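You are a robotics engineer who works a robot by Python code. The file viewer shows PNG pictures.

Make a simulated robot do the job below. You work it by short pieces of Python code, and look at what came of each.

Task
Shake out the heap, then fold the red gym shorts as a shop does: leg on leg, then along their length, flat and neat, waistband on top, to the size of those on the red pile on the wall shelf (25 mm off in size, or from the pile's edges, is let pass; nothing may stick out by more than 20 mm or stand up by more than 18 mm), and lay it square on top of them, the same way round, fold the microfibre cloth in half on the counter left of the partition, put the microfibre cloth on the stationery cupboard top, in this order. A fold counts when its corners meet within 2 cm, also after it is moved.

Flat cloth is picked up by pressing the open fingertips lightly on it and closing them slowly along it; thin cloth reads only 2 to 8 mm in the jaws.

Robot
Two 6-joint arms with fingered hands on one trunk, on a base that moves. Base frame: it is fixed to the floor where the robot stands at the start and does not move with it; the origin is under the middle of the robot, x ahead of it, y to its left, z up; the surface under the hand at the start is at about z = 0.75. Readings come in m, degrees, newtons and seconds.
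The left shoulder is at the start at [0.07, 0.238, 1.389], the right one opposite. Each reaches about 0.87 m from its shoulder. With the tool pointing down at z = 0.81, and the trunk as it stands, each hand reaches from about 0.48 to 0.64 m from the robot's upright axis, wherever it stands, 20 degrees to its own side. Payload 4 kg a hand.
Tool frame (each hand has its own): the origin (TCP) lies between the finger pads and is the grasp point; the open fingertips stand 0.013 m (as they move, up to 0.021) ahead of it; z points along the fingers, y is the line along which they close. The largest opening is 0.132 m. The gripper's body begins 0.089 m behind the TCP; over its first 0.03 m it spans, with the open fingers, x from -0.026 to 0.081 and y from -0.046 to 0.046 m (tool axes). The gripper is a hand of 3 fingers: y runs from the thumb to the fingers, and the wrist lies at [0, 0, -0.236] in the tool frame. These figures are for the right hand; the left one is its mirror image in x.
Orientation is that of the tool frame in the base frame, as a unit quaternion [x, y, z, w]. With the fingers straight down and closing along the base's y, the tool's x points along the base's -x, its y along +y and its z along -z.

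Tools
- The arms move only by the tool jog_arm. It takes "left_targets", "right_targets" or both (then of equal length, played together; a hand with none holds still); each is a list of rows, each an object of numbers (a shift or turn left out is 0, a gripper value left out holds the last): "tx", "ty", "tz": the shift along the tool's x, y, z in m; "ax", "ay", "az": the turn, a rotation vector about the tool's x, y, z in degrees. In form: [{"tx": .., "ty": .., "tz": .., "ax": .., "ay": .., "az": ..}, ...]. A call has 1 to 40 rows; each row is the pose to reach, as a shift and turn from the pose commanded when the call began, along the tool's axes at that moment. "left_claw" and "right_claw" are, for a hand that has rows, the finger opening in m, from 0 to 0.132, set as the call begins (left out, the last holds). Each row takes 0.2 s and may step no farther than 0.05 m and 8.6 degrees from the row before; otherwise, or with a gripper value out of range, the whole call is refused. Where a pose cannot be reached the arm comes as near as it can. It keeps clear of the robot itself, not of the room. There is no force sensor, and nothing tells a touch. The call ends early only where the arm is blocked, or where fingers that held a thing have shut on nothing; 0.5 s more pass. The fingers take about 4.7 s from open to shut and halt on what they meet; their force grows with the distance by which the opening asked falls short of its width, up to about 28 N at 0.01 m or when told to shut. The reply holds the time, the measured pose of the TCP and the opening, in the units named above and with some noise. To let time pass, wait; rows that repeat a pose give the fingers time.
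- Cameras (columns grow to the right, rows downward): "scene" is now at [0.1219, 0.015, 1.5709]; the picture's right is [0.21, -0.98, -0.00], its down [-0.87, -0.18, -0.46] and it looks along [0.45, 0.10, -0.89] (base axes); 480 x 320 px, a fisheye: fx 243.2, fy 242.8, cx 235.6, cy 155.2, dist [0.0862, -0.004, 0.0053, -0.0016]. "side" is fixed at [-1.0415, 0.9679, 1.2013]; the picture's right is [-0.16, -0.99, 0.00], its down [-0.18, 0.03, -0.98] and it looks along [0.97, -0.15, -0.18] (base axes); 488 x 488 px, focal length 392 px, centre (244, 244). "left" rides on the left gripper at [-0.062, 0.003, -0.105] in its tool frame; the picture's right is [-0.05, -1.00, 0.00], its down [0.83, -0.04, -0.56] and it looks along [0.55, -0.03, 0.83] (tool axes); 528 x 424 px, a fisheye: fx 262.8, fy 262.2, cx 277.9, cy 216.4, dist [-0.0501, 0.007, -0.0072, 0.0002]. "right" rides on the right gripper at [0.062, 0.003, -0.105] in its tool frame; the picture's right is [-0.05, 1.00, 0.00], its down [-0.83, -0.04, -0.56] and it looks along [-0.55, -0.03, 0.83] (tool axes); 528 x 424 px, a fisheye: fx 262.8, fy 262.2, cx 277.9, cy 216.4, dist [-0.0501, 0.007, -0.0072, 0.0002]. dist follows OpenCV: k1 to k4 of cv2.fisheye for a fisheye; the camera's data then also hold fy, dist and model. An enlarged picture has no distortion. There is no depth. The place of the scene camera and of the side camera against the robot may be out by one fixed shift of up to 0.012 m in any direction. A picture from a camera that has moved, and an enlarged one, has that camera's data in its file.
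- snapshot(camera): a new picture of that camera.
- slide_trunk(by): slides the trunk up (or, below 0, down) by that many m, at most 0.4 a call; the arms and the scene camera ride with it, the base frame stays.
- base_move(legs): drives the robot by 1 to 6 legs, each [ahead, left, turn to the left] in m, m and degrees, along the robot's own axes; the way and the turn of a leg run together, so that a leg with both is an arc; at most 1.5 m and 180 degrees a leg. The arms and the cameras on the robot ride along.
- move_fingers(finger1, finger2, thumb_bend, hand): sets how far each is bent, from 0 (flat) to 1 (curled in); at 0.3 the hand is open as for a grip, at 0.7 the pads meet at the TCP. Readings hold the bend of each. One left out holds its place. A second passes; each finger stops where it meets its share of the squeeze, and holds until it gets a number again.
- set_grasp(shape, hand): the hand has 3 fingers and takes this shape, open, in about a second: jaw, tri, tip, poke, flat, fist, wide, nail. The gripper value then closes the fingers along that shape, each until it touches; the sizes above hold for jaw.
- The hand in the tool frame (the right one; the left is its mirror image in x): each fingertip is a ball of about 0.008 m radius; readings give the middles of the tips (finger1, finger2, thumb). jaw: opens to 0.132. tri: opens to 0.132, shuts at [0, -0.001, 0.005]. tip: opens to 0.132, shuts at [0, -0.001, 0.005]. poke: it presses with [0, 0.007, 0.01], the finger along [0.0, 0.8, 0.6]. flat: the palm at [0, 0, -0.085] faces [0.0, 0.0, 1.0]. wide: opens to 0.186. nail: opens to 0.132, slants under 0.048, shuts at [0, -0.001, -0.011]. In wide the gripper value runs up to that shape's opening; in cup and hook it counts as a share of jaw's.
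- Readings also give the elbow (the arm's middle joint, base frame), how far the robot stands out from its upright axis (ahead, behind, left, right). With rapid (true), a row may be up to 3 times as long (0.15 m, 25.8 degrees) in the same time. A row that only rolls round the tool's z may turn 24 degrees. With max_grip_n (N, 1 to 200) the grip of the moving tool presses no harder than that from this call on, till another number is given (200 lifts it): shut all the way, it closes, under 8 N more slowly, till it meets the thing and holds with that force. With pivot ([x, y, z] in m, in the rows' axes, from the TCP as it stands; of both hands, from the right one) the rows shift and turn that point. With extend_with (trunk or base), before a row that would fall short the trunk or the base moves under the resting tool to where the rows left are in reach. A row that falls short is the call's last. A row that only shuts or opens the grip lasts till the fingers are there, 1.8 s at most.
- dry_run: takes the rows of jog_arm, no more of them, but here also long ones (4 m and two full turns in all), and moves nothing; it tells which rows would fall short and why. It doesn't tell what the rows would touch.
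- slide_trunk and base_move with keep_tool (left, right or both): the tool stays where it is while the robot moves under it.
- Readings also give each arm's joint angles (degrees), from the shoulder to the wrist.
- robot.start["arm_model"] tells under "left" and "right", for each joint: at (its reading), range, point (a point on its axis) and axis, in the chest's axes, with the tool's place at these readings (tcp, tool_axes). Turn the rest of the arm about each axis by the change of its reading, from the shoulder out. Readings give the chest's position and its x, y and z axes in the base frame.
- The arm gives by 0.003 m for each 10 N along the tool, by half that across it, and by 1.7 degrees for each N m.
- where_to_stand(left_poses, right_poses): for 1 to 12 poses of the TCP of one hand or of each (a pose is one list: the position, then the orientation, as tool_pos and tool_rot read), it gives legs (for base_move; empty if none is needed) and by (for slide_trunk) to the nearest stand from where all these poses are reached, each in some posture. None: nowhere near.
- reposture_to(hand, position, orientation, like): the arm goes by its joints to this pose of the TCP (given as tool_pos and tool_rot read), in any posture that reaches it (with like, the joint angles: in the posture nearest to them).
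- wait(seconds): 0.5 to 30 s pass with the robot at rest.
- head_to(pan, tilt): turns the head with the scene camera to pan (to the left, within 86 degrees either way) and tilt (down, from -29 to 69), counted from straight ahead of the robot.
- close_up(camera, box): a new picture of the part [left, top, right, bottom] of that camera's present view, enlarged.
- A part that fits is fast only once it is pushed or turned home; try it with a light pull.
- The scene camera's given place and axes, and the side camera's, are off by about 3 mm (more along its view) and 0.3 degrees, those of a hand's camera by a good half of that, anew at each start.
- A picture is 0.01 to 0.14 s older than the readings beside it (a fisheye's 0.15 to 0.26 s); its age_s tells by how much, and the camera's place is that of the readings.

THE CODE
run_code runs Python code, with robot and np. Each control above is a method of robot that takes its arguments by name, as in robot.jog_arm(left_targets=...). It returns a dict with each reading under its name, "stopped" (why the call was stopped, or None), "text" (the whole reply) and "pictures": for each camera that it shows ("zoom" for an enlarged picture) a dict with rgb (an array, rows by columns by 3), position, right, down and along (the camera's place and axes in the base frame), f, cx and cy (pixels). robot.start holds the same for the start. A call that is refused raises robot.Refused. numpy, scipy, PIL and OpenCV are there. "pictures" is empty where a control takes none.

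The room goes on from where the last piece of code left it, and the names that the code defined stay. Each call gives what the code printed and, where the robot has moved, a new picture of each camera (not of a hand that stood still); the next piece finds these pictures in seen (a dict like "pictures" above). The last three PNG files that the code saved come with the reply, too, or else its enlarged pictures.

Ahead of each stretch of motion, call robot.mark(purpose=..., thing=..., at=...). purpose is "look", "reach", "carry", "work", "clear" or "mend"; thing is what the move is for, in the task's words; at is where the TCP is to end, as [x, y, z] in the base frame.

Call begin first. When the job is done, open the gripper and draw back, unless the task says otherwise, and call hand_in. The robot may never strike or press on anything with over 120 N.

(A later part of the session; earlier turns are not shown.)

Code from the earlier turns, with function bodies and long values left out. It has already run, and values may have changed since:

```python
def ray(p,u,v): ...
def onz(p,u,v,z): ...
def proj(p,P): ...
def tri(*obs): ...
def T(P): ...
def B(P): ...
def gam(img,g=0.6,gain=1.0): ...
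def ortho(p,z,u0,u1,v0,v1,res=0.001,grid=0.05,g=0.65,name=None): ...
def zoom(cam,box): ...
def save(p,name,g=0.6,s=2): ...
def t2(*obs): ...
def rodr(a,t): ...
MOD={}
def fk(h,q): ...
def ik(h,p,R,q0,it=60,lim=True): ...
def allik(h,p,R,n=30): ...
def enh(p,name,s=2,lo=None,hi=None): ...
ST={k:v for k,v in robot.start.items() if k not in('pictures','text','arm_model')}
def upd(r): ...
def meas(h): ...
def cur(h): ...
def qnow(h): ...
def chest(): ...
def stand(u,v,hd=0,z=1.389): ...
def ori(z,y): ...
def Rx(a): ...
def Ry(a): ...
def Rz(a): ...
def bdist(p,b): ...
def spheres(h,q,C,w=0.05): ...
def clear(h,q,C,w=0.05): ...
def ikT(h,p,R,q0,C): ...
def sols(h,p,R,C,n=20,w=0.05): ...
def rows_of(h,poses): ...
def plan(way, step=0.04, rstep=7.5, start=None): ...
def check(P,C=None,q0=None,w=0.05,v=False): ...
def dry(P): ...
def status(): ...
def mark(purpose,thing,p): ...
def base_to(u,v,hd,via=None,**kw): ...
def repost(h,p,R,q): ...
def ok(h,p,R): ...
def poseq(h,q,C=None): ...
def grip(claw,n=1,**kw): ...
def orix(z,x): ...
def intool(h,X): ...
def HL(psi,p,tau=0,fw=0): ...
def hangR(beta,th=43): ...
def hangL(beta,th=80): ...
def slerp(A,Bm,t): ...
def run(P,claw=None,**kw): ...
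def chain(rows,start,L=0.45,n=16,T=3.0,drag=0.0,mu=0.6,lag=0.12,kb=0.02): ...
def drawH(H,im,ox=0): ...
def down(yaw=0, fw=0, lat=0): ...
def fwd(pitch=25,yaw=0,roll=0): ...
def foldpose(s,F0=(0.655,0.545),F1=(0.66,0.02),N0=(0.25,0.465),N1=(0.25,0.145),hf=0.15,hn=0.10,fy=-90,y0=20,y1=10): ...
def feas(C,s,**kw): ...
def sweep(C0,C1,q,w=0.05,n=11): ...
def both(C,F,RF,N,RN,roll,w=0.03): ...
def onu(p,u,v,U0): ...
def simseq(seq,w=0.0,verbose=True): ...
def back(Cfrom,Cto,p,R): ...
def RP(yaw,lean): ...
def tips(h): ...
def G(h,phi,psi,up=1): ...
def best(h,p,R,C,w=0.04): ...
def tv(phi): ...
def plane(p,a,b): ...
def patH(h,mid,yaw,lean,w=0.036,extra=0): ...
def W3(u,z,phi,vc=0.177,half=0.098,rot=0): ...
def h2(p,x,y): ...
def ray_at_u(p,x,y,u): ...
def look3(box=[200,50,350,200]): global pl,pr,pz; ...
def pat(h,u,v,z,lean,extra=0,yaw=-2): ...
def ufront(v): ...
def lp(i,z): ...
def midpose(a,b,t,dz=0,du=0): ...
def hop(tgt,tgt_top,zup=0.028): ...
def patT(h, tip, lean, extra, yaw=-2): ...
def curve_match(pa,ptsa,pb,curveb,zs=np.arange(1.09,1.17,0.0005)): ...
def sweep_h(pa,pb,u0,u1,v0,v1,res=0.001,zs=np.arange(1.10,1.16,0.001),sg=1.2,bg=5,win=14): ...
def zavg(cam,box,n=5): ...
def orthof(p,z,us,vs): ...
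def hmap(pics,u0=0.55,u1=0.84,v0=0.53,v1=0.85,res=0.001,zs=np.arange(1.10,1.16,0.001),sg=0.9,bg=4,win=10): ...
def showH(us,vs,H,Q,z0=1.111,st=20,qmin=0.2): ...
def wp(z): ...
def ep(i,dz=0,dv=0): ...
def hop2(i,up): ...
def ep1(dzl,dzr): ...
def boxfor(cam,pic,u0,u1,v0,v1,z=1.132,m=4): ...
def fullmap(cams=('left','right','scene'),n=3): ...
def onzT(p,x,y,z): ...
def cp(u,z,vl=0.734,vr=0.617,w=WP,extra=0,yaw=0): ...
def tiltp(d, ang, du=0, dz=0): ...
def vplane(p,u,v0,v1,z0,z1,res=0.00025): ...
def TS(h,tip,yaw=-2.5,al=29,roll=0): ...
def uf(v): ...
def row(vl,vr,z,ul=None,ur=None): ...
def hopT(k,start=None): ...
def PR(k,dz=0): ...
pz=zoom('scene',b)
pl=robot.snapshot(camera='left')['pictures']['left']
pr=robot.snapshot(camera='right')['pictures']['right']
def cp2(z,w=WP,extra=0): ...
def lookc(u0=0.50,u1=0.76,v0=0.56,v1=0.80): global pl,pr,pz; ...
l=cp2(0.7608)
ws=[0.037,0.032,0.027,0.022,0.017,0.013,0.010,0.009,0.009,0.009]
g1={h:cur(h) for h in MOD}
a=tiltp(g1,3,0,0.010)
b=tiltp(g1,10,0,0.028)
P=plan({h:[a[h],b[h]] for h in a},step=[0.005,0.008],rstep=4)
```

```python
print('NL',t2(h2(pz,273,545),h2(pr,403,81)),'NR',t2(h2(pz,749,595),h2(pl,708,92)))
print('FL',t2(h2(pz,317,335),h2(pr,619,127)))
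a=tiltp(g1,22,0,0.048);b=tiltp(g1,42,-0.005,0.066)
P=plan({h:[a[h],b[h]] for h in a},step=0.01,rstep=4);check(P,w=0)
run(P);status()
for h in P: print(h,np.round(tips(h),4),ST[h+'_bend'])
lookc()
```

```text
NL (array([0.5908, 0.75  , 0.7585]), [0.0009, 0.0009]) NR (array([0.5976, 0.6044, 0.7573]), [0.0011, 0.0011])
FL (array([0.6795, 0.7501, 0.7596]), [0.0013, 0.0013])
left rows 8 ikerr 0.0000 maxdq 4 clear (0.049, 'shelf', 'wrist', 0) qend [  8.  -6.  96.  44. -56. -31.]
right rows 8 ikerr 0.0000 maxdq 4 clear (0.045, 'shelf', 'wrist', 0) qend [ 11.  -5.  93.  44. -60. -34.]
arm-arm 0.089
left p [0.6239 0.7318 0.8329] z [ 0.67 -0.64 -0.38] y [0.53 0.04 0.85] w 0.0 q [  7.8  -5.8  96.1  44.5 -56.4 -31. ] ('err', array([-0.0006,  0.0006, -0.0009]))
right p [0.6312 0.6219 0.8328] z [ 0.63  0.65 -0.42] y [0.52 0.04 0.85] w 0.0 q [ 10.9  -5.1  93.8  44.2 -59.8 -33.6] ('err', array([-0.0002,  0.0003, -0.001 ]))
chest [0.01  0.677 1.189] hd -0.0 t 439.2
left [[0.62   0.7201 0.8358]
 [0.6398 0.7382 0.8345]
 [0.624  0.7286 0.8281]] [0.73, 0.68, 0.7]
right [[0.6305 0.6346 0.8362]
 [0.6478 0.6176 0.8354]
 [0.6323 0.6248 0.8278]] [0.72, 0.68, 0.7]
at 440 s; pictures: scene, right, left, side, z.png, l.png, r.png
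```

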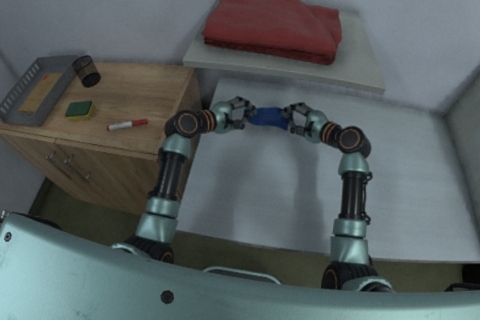

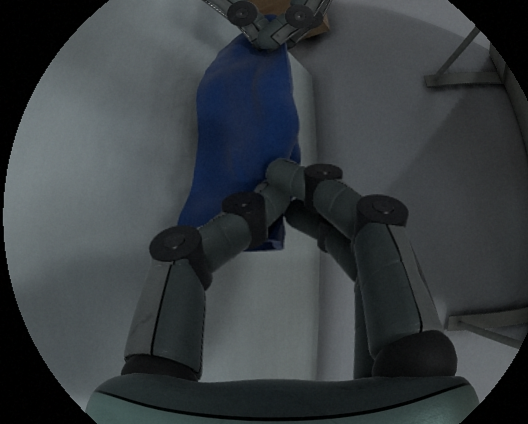

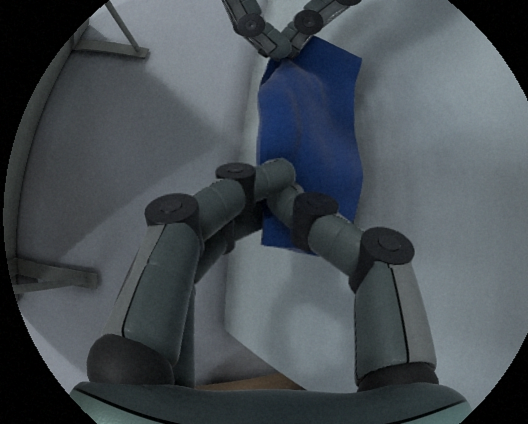

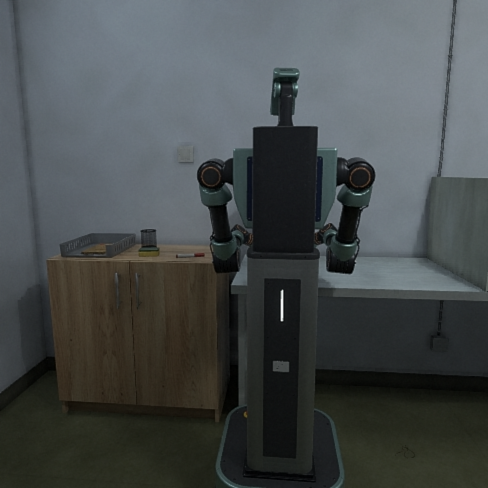

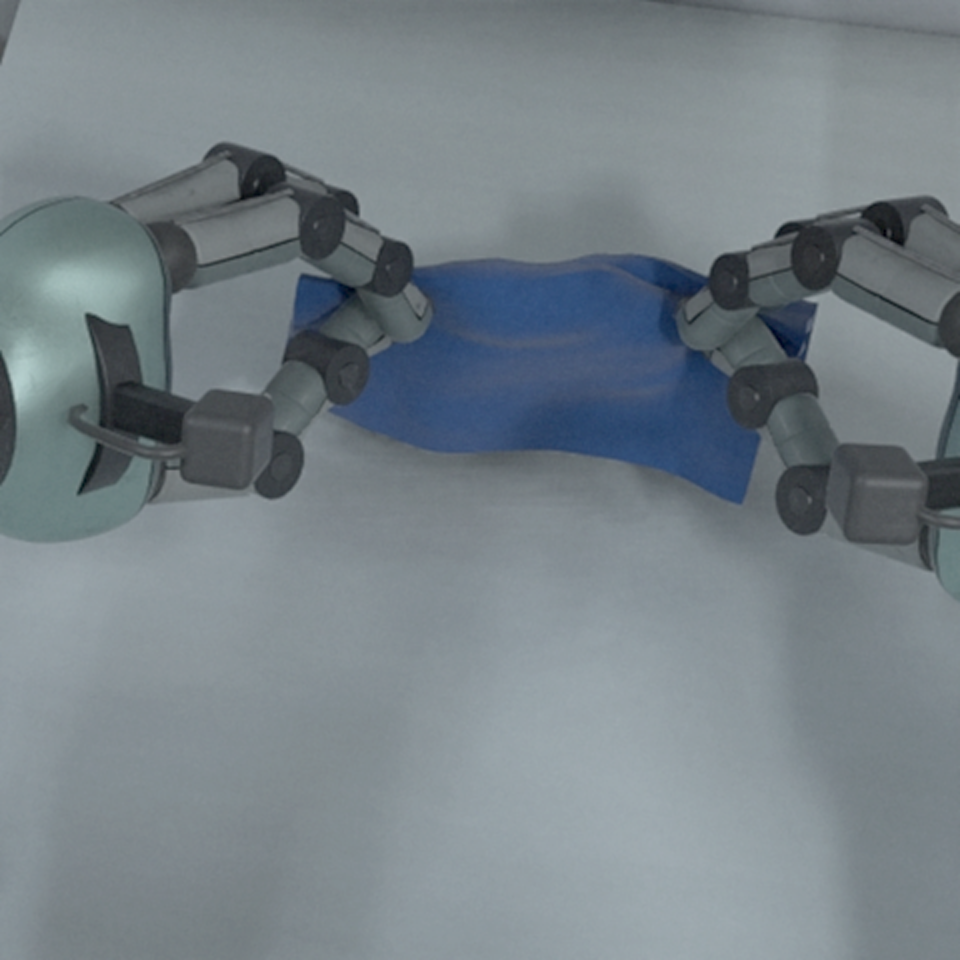

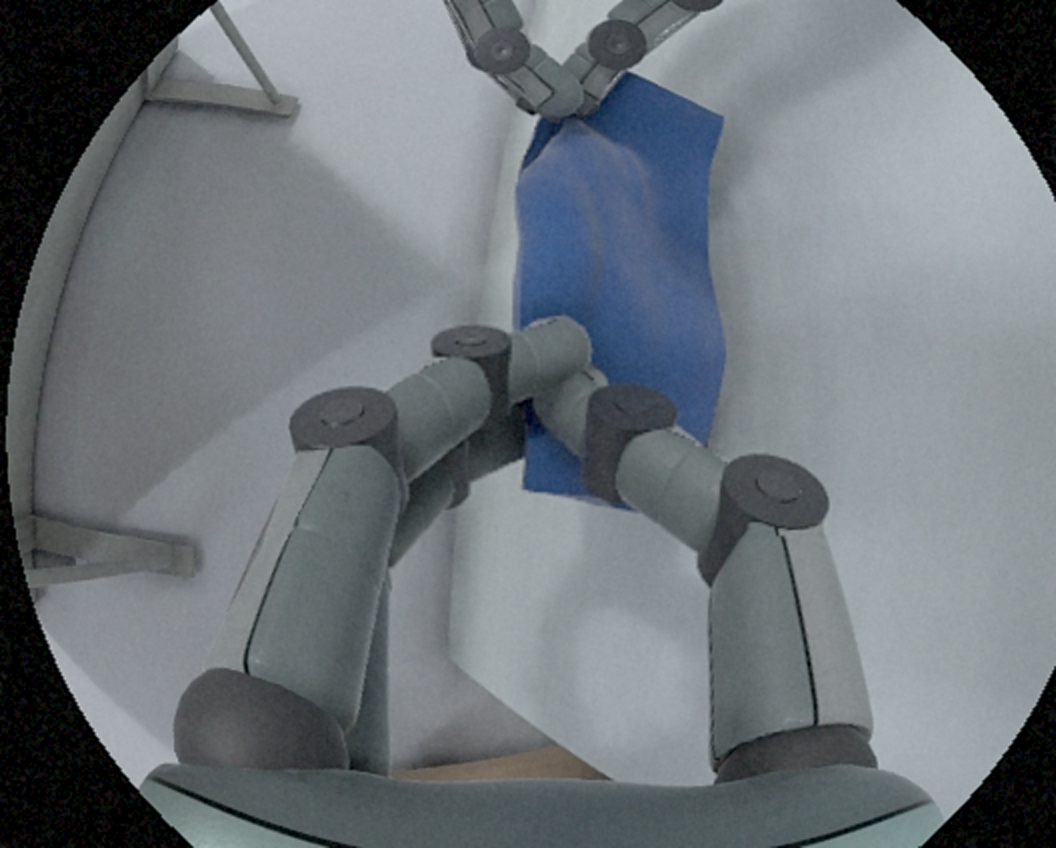

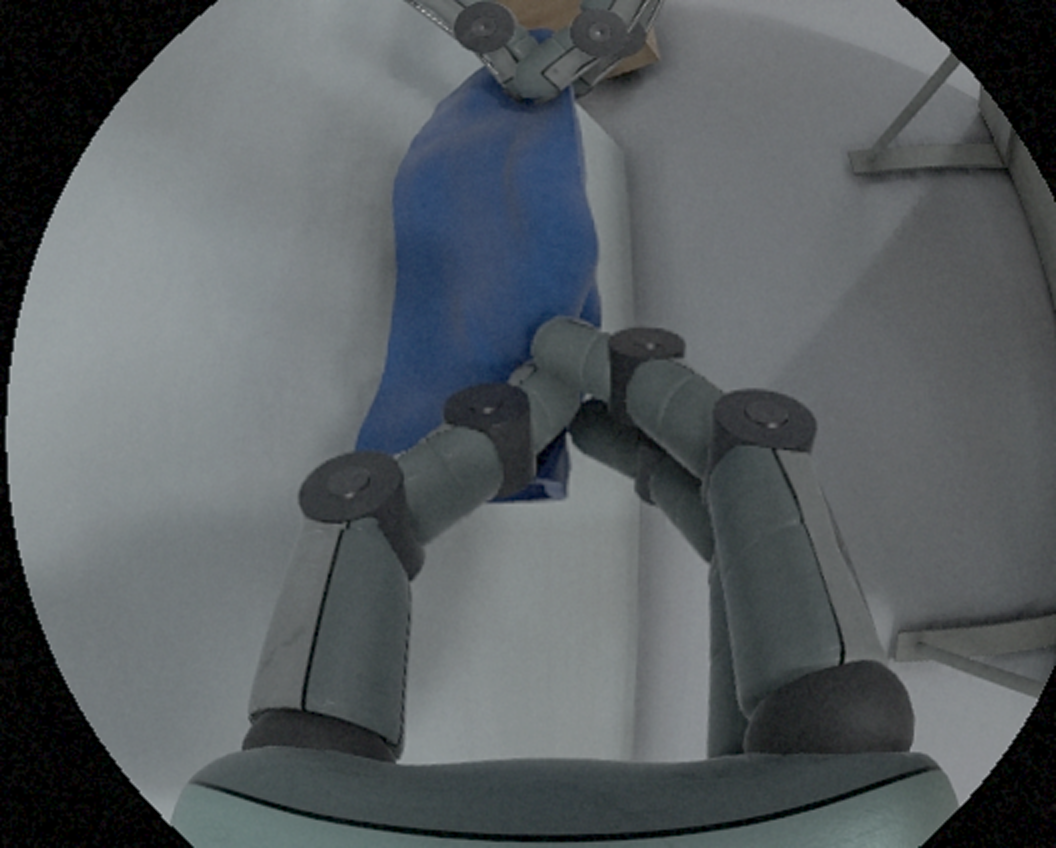

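```python
print('NR',t2(h2(pz,742,502),h2(pl,723,117)),'NL',t2(h2(pz,330,411),h2(pr,440,105)))
print('apexL',t2(h2(pz,301,275),h2(pl,523,488)),'apexR',t2(h2(pz,817,304),h2(pr,566,498)))
print('edge');curve_match(pz,[(380,433),(440,452),(520,451),(600,457),(680,475)],pl,[(723,117),(709,180),(709,260),(726,350),(712,440)],zs=np.arange(0.745,0.84,0.0005))
curve_match(pz,[(380,433),(440,452),(520,451),(600,457),(680,475)],pr,[(440,105),(394,185),(397,280),(384,380),(357,450)],zs=np.arange(0.745,0.84,0.0005))
zl=zoom('left',[230,20,390,270]);zr=zoom('right',[160,10,320,270]);save(zl,'l.png');save(zr,'r.png')
```

```text
NR (array([0.6198, 0.6096, 0.7732]), [0.0013, 0.0013]) NL (array([0.6248, 0.7367, 0.7867]), [0.0005, 0.0005])
apexL (array([0.6353, 0.7502, 0.8328]), [0.0015, 0.0015]) apexR (array([0.6654, 0.5986, 0.8149]), [0.0013, 0.0013])
edge
(380, 433) [0.6524 0.7227 0.745 ] d 3.0 side [1061. 2218.]
(440, 452) [0.6101 0.7017 0.7915] d 0.2 side [1164. 2042.]
(520, 451) [0.6212 0.678  0.7835] d 0.7 side [1283. 2072.]
(600, 457) [0.6547 0.6517 0.745 ] d 1.4 side [1411. 2223.]
(680, 475) [0.6456 0.6266 0.7525] d 0.1 side [1537. 2200.]
(380, 433) [0.6249 0.7209 0.7785] d 0.2 side [1068. 2088.]
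(440, 452) [0.6162 0.7018 0.784 ] d 0.2 side [1163. 2072.]
(520, 451) [0.5941 0.6787 0.8165] d 0.3 side [1282. 1937.]
(600, 457) [0.5769 0.6574 0.8395] d 0.6 side [1394. 1842.]
(680, 475) [0.6096 0.631  0.7965] d 0.2 side [1523. 2025.]
at 441 s; pictures: l.png, r.png
```

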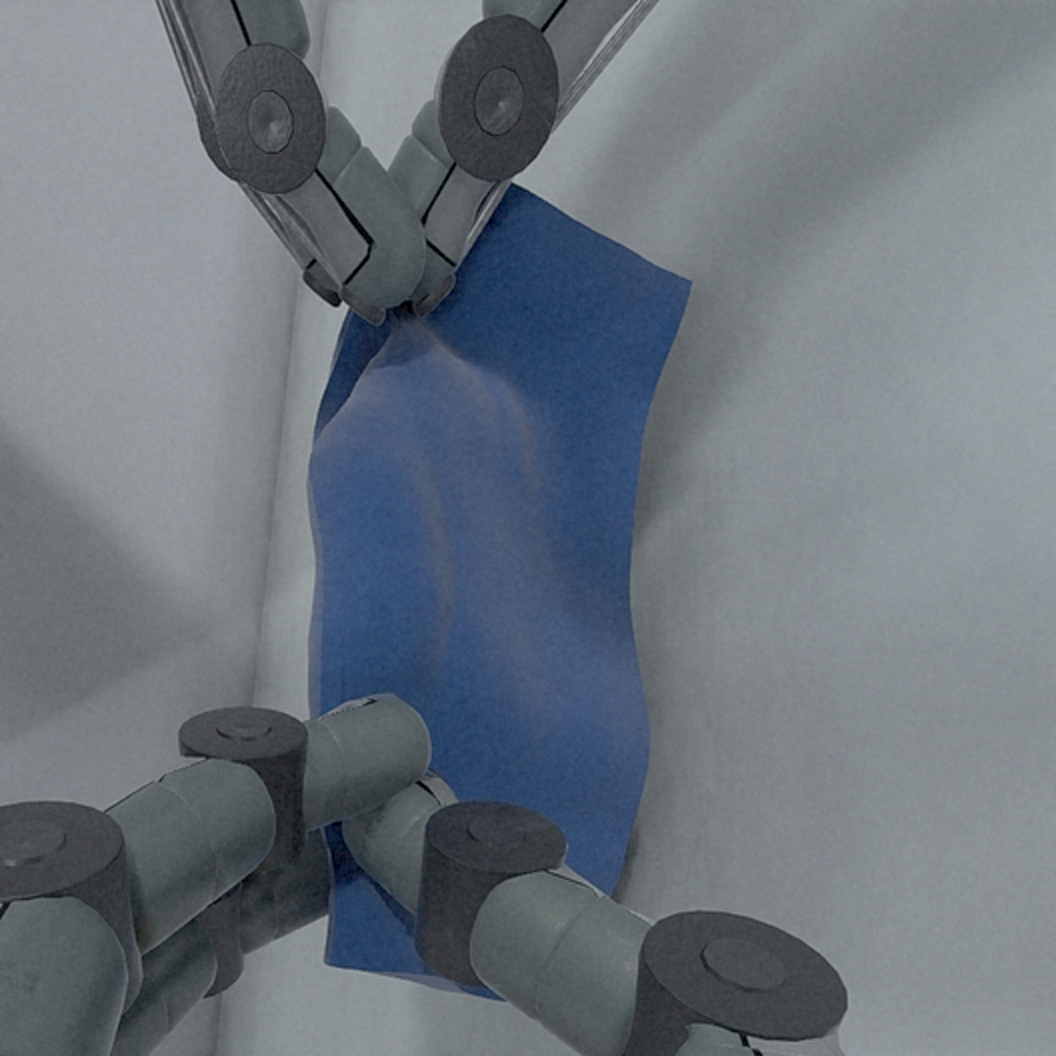

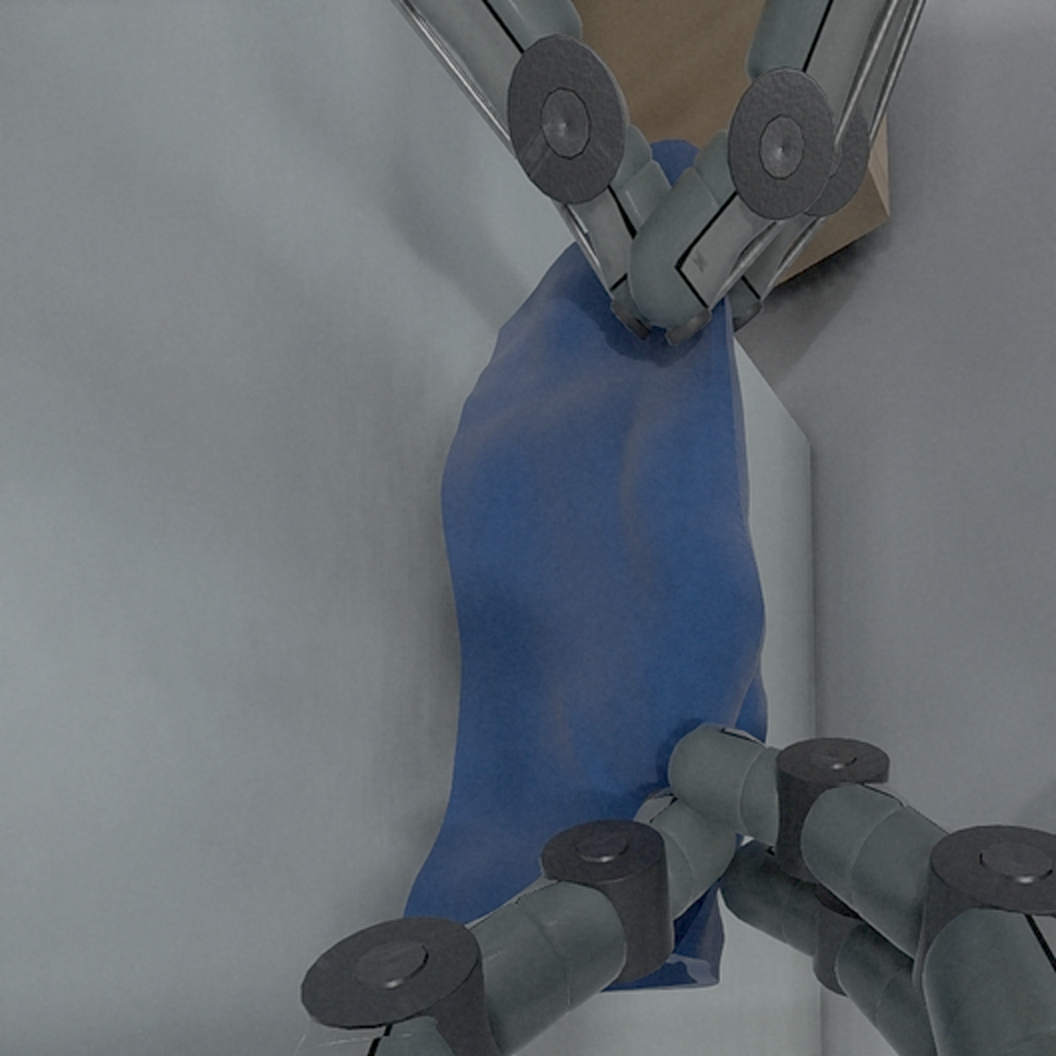

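```python
a=tiltp(g1,52,-0.005,0.052);b=tiltp(g1,54,-0.018,0.038);c=tiltp(g1,54,-0.060,0.030)
P=plan({h:[a[h],b[h],c[h]] for h in a},step=0.008,rstep=3);check(P,w=0)
r=robot.dry_run(**{h+'_targets':rows_of(h,P[h]) for h in P});print(r['text'][:100])
if r['text'].startswith('every row'):
    mark('work','microfibre cloth',P['left'][-1][0])
    run(P);status()
    for h in P: print(h,np.round(tips(h),4),ST[h+'_bend'])
    lookc()
```

```text
left rows 13 ikerr 0.0001 maxdq 5 clear (0.028, 'counter', 'palm', 12) qend [ -5.  -6.  97.  62. -44. -58.]
right rows 13 ikerr 0.0002 maxdq 5 clear (0.033, 'counter', 'palm', 12) qend [ -2.  -5.  97.  58. -48. -57.]
arm-arm 0.089
every row is in reach
left fingertips at the last pose, as now bent (base frame): [[0.727, 0.556, 0.
left p [0.569  0.7319 0.7968] z [ 0.74 -0.63 -0.23] y [0.34 0.05 0.94] w 0.0 q [ -5.5  -6.2  97.9  61.5 -44.  -57.1] ('err', array([-0.0005,  0.0007, -0.001 ]))
right p [0.5759 0.622  0.7969] z [ 0.71  0.65 -0.28] y [0.34 0.04 0.94] w 0.0 q [ -2.8  -5.3  97.2  58.2 -47.6 -56.7] ('err', array([-0.0004,  0.0004, -0.0009]))
chest [0.009 0.677 1.189] hd -0.0 t 443.6
left [[0.5646 0.7201 0.7989]
 [0.5841 0.7384 0.8017]
 [0.57   0.7287 0.7921]] [0.73, 0.68, 0.7]
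right [[0.5745 0.6347 0.8001]
 [0.5916 0.6177 0.8028]
 [0.578  0.6249 0.7922]] [0.72, 0.68, 0.7]
at 444 s; pictures: scene, right, left, side, z.png, l.png, r.png
```

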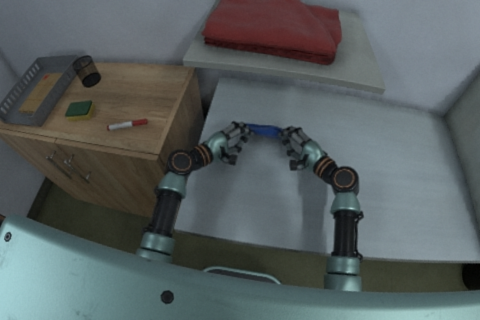

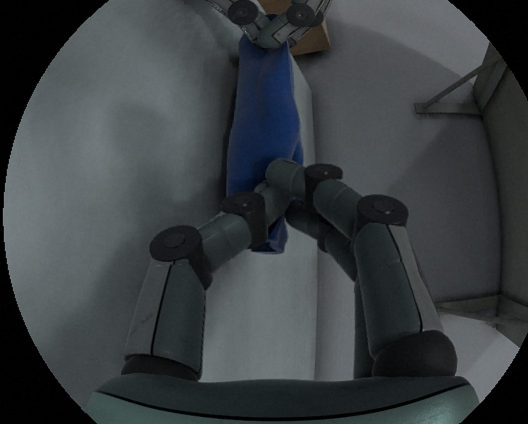

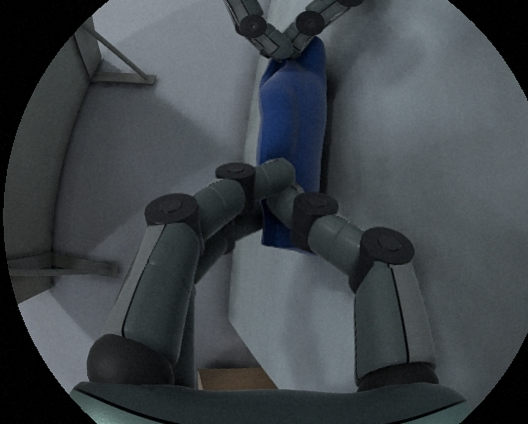

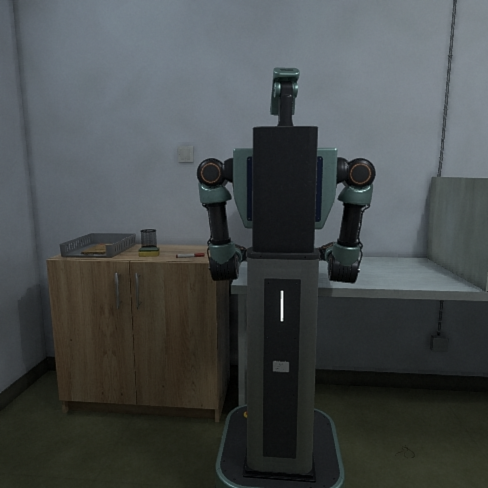

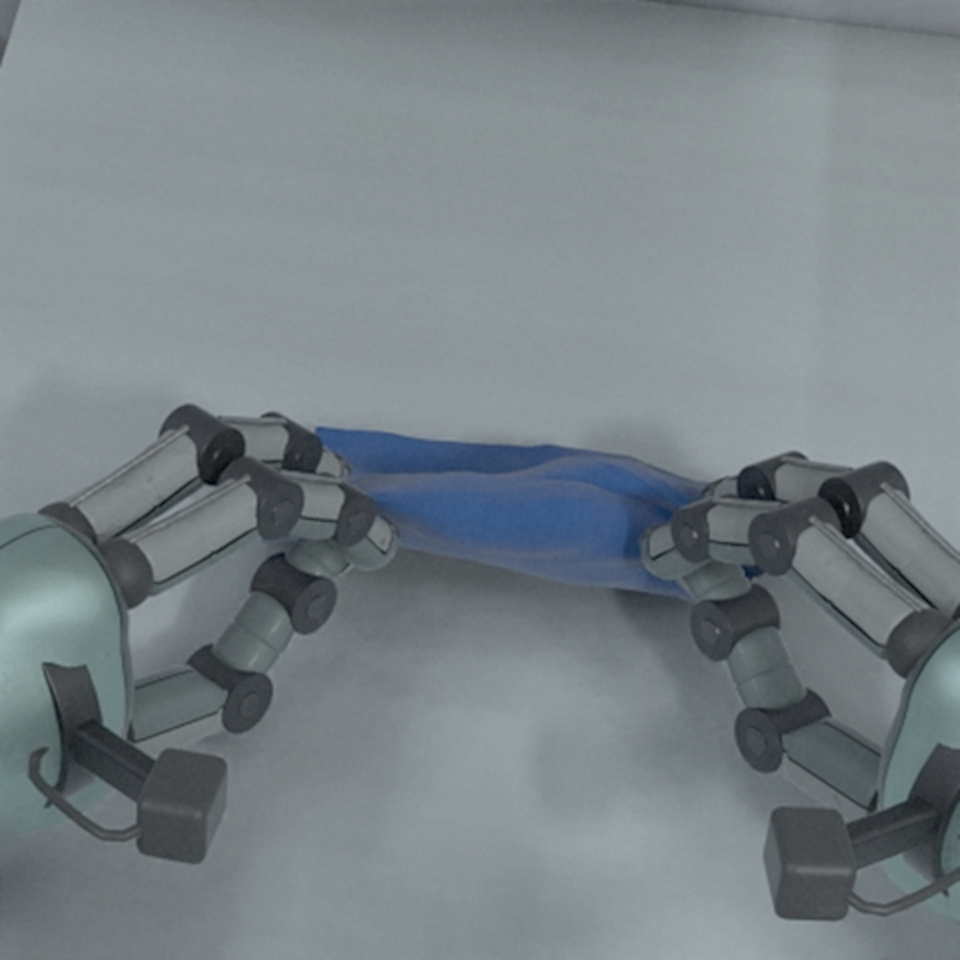

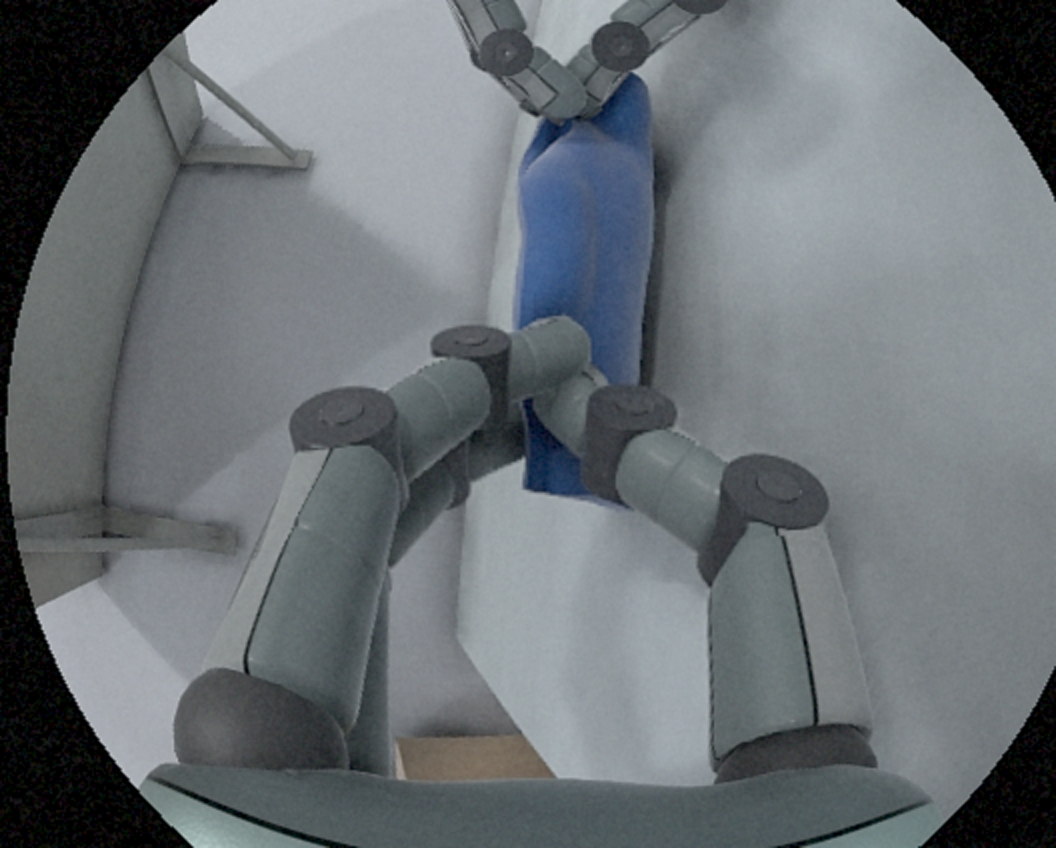

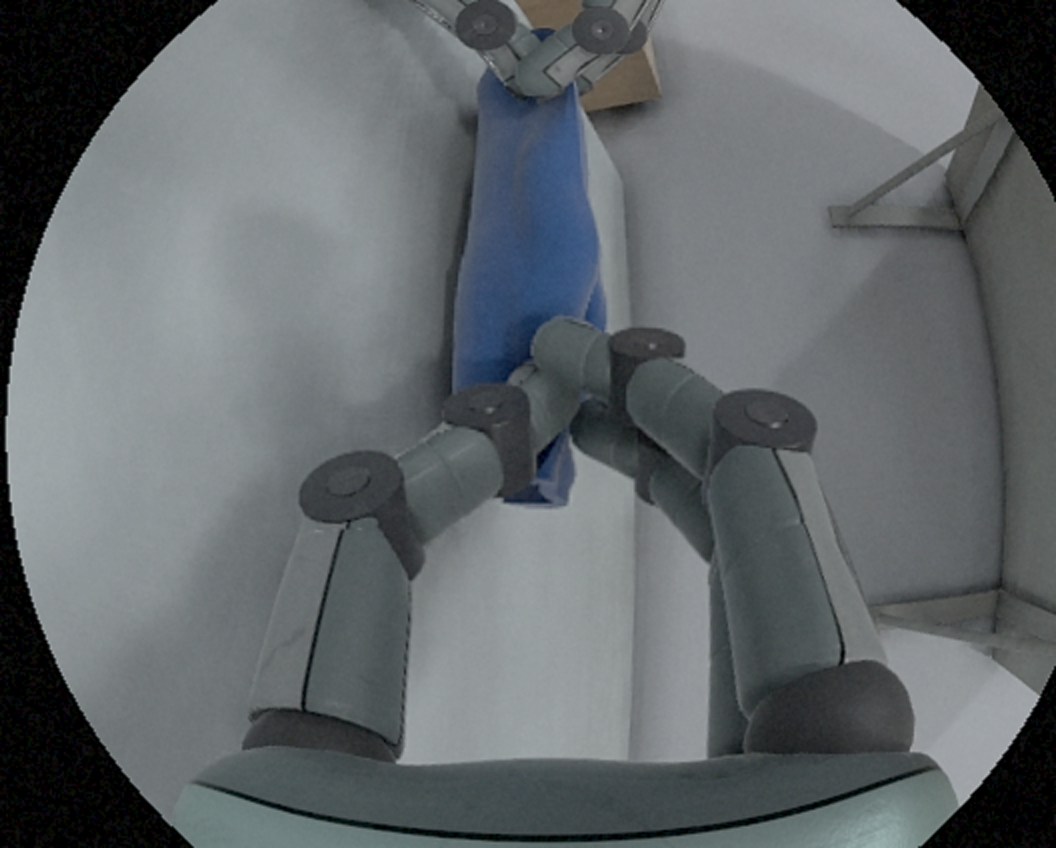

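```python
a=tiltp(g1,46,-0.085,0.022);b=tiltp(g1,32,-0.108,0.010)
P=plan({h:[a[h],b[h]] for h in a},step=0.008,rstep=3);check(P,w=0)
for h in P:
    p,R=P[h][-1];print(h,'tip',np.round(p+R@[0,-0.006,0.004],4),'k2',np.round(p+R@[0,-0.006-0.055*np.sin(np.radians(42)),0.004-0.055*np.cos(np.radians(42))],4))
r=robot.dry_run(**{h+'_targets':rows_of(h,P[h]) for h in P});print(r['text'][:100])
if r['text'].startswith('every row'):
    mark('work','microfibre cloth',P['left'][-1][0])
    run(P);status()
    for h in P: print(h,np.round(tips(h),4),ST[h+'_bend'])
    lookc(0.45,0.70)
```

```text
left rows 9 ikerr 0.0000 maxdq 4 clear (0.029, 'counter', 'palm', 0) qend [ -7.  -7. 107.  41. -61. -27.]
right rows 9 ikerr 0.0000 maxdq 4 clear (0.034, 'counter', 'palm', 0) qend [ -4.  -6. 105.  41. -65. -29.]
arm-arm 0.089
left tip [0.5199 0.7284 0.7713] k2 [0.4712 0.7527 0.7639]
right tip [0.5266 0.624  0.7712] k2 [0.4798 0.5958 0.765 ]
every row is in reach
left fingertips at the last pose, as now bent (base frame): [[0.681, 0.568, 0.
left p [0.5206 0.7323 0.7772] z [ 0.59 -0.64 -0.5 ] y [0.67 0.04 0.74] w 0.0 q [ -7.8  -7.3 107.9  41.  -61.7 -26.8] ('err', array([-0.0009,  0.0011, -0.0006]))
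right p [0.528  0.6214 0.777 ] z [ 0.55  0.65 -0.52] y [0.66 0.04 0.75] w 0.0 q [ -4.5  -6.1 105.7  41.4 -65.2 -29. ] ('err', array([-0.0003, -0.0002, -0.0008]))
chest [0.009 0.677 1.189] hd -0.0 t 446.0
left [[0.5172 0.7205 0.7808]
 [0.5366 0.7386 0.776 ]
 [0.5198 0.7296 0.7708]] [0.73, 0.68, 0.7]
right [[0.5279 0.6341 0.7805]
 [0.5448 0.6171 0.7766]
 [0.5287 0.6244 0.7729]] [0.72, 0.68, 0.7]
at 446 s; pictures: scene, right, left, side, z.png, l.png, r.png
```

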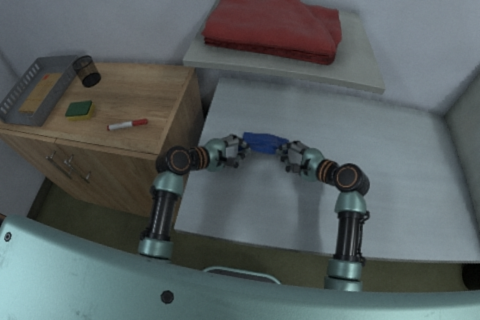

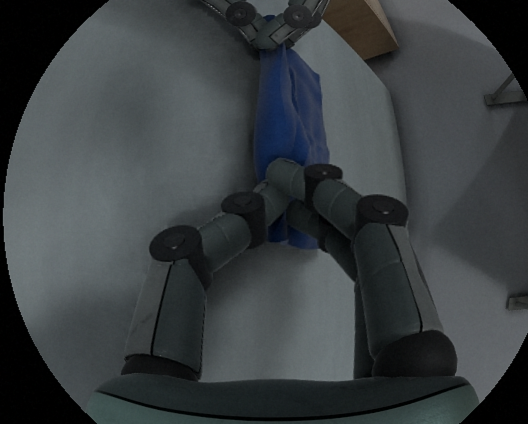

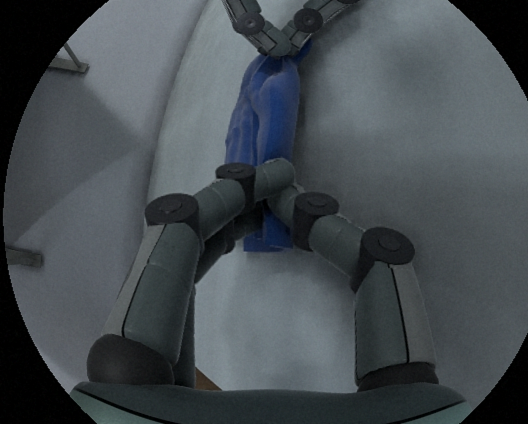

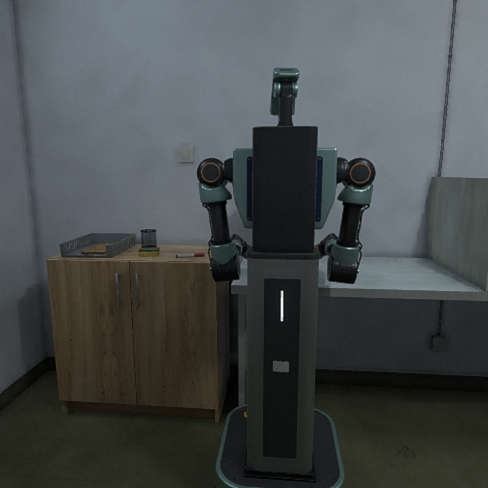

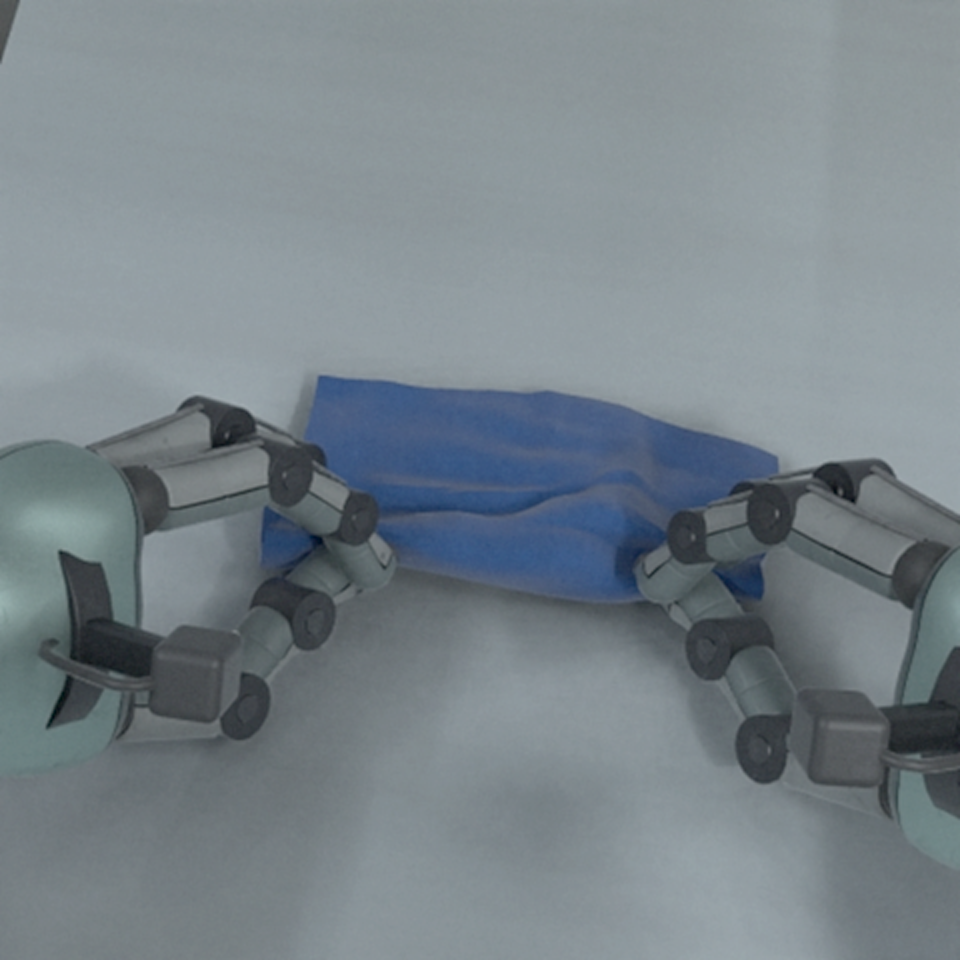

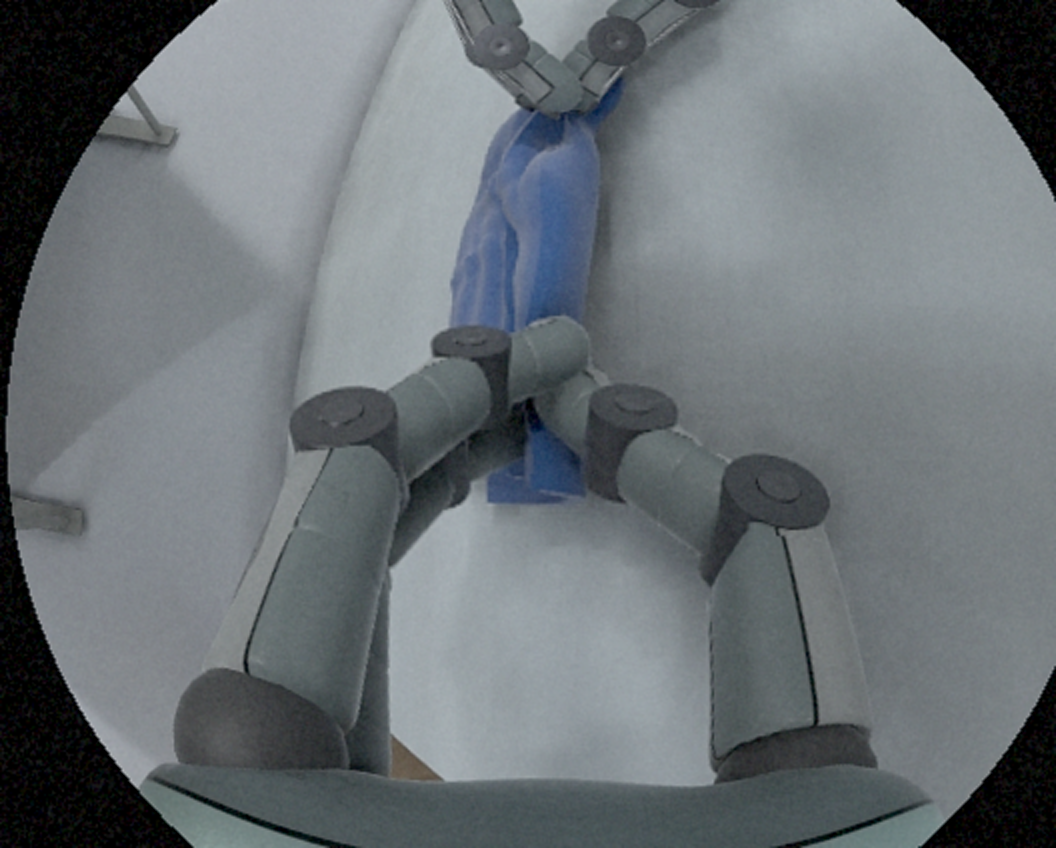

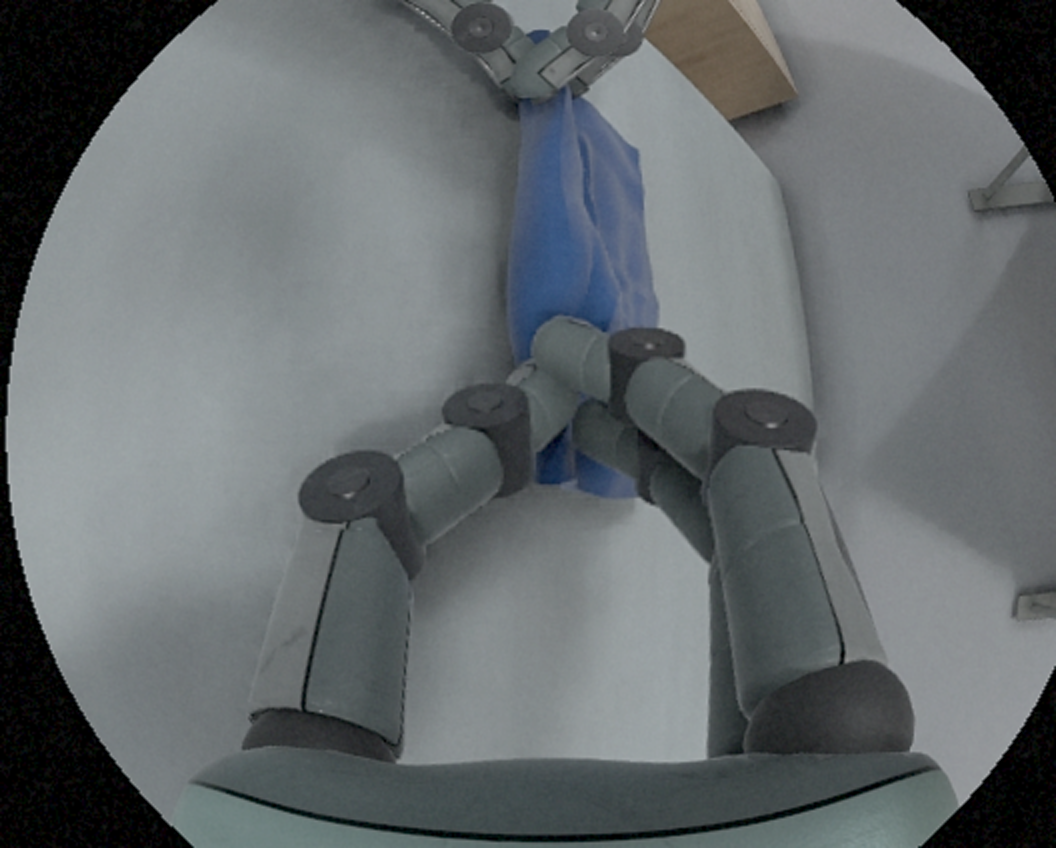

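```python
way={}
for h in MOD:
    p,R=cur(h)
    way[h]=[(p+R@[0,0.004,0],R),(p+R@[0,0.008,0],R),(p+R@[0,0.010,0],R),(p+R@[0,0.010,0],R)]
P1=plan(way,step=0.05)
way2={h:[(way[h][-1][0]+np.array([-0.022,0,0.002]),way[h][-1][1]),(way[h][-1][0]+np.array([-0.042,0,0.02]),way[h][-1][1])] for h in way}
P2=plan(way2,step=0.009,start={h:way[h][-1] for h in way})
P={h:P1[h]+P2[h] for h in way};check(P,w=0.024)
r=robot.dry_run(**{h+'_targets':rows_of(h,P[h]) for h in P});print(r['text'][:300])
```

```text
left rows 10 ikerr 0.0066 maxdq 2 clear (0.043, 'counter', 'palm', 0) qend [-13.  -8. 117.  39. -66. -25.]
right rows 10 ikerr 0.0001 maxdq 2 clear (0.046, 'counter', 'palm', 0) qend [-10.  -8. 116.  39. -70. -27.]
arm-arm 0.089
every row is in reach
left fingertips at the last pose, as now bent (base frame): [[0.647, 0.577, 0.808], [0.67, 0.59, 0.803], [0.652, 0.585, 0.799]]
right fingertips at the last pose, as now bent (base frame): [[0.635, 0.493, 0.808], [0.649, 0.471, 0.804], [0.634, 0.482, 0.799]]
at 446 s; pictures: scene, side
```

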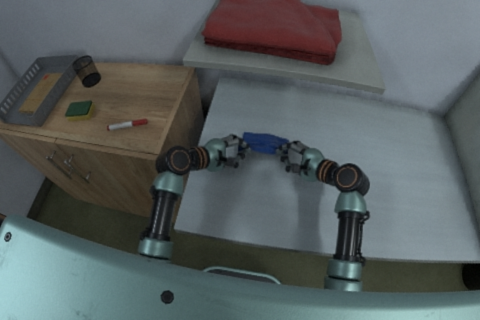

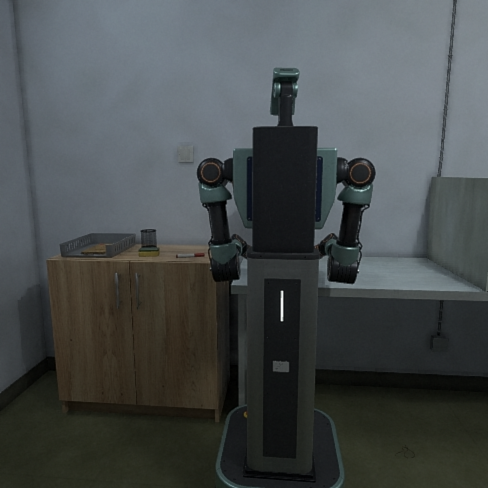

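```python
sg={'left':1,'right':-1}
way2={h:[(way[h][-1][0]+np.array([-0.020,0.008*sg[h],0.003]),way[h][-1][1]),(way[h][-1][0]+np.array([-0.040,0.028*sg[h],0.02]),way[h][-1][1])] for h in way}
P2=plan(way2,step=0.009,start={h:way[h][-1] for h in way})
mark('clear','microfibre cloth',P2['left'][-1][0])
run(P1,claw={'left':0.024,'right':0.024})
run(P2);status();lookc(0.45,0.68)
```

```text
left p [0.4873 0.7602 0.8049] z [ 0.6  -0.63 -0.5 ] y [0.67 0.04 0.75] w 0.0239 q [-13.3  -1.3 118.1  44.1 -63.7 -21.6] ('err', array([-0.0008,  0.0005, -0.0004]))
right p [0.4951 0.5942 0.8042] z [ 0.55  0.65 -0.52] y [0.66 0.04 0.75] w 0.0243 q [ -9.6  -0.2 115.9  44.8 -67.7 -23.8] ('err', array([ 0.0001,  0.0002, -0.0011]))
chest [0.009 0.677 1.189] hd -0.0 t 449.0
at 449 s; pictures: scene, right, left, side, z.png, l.png, r.png
```

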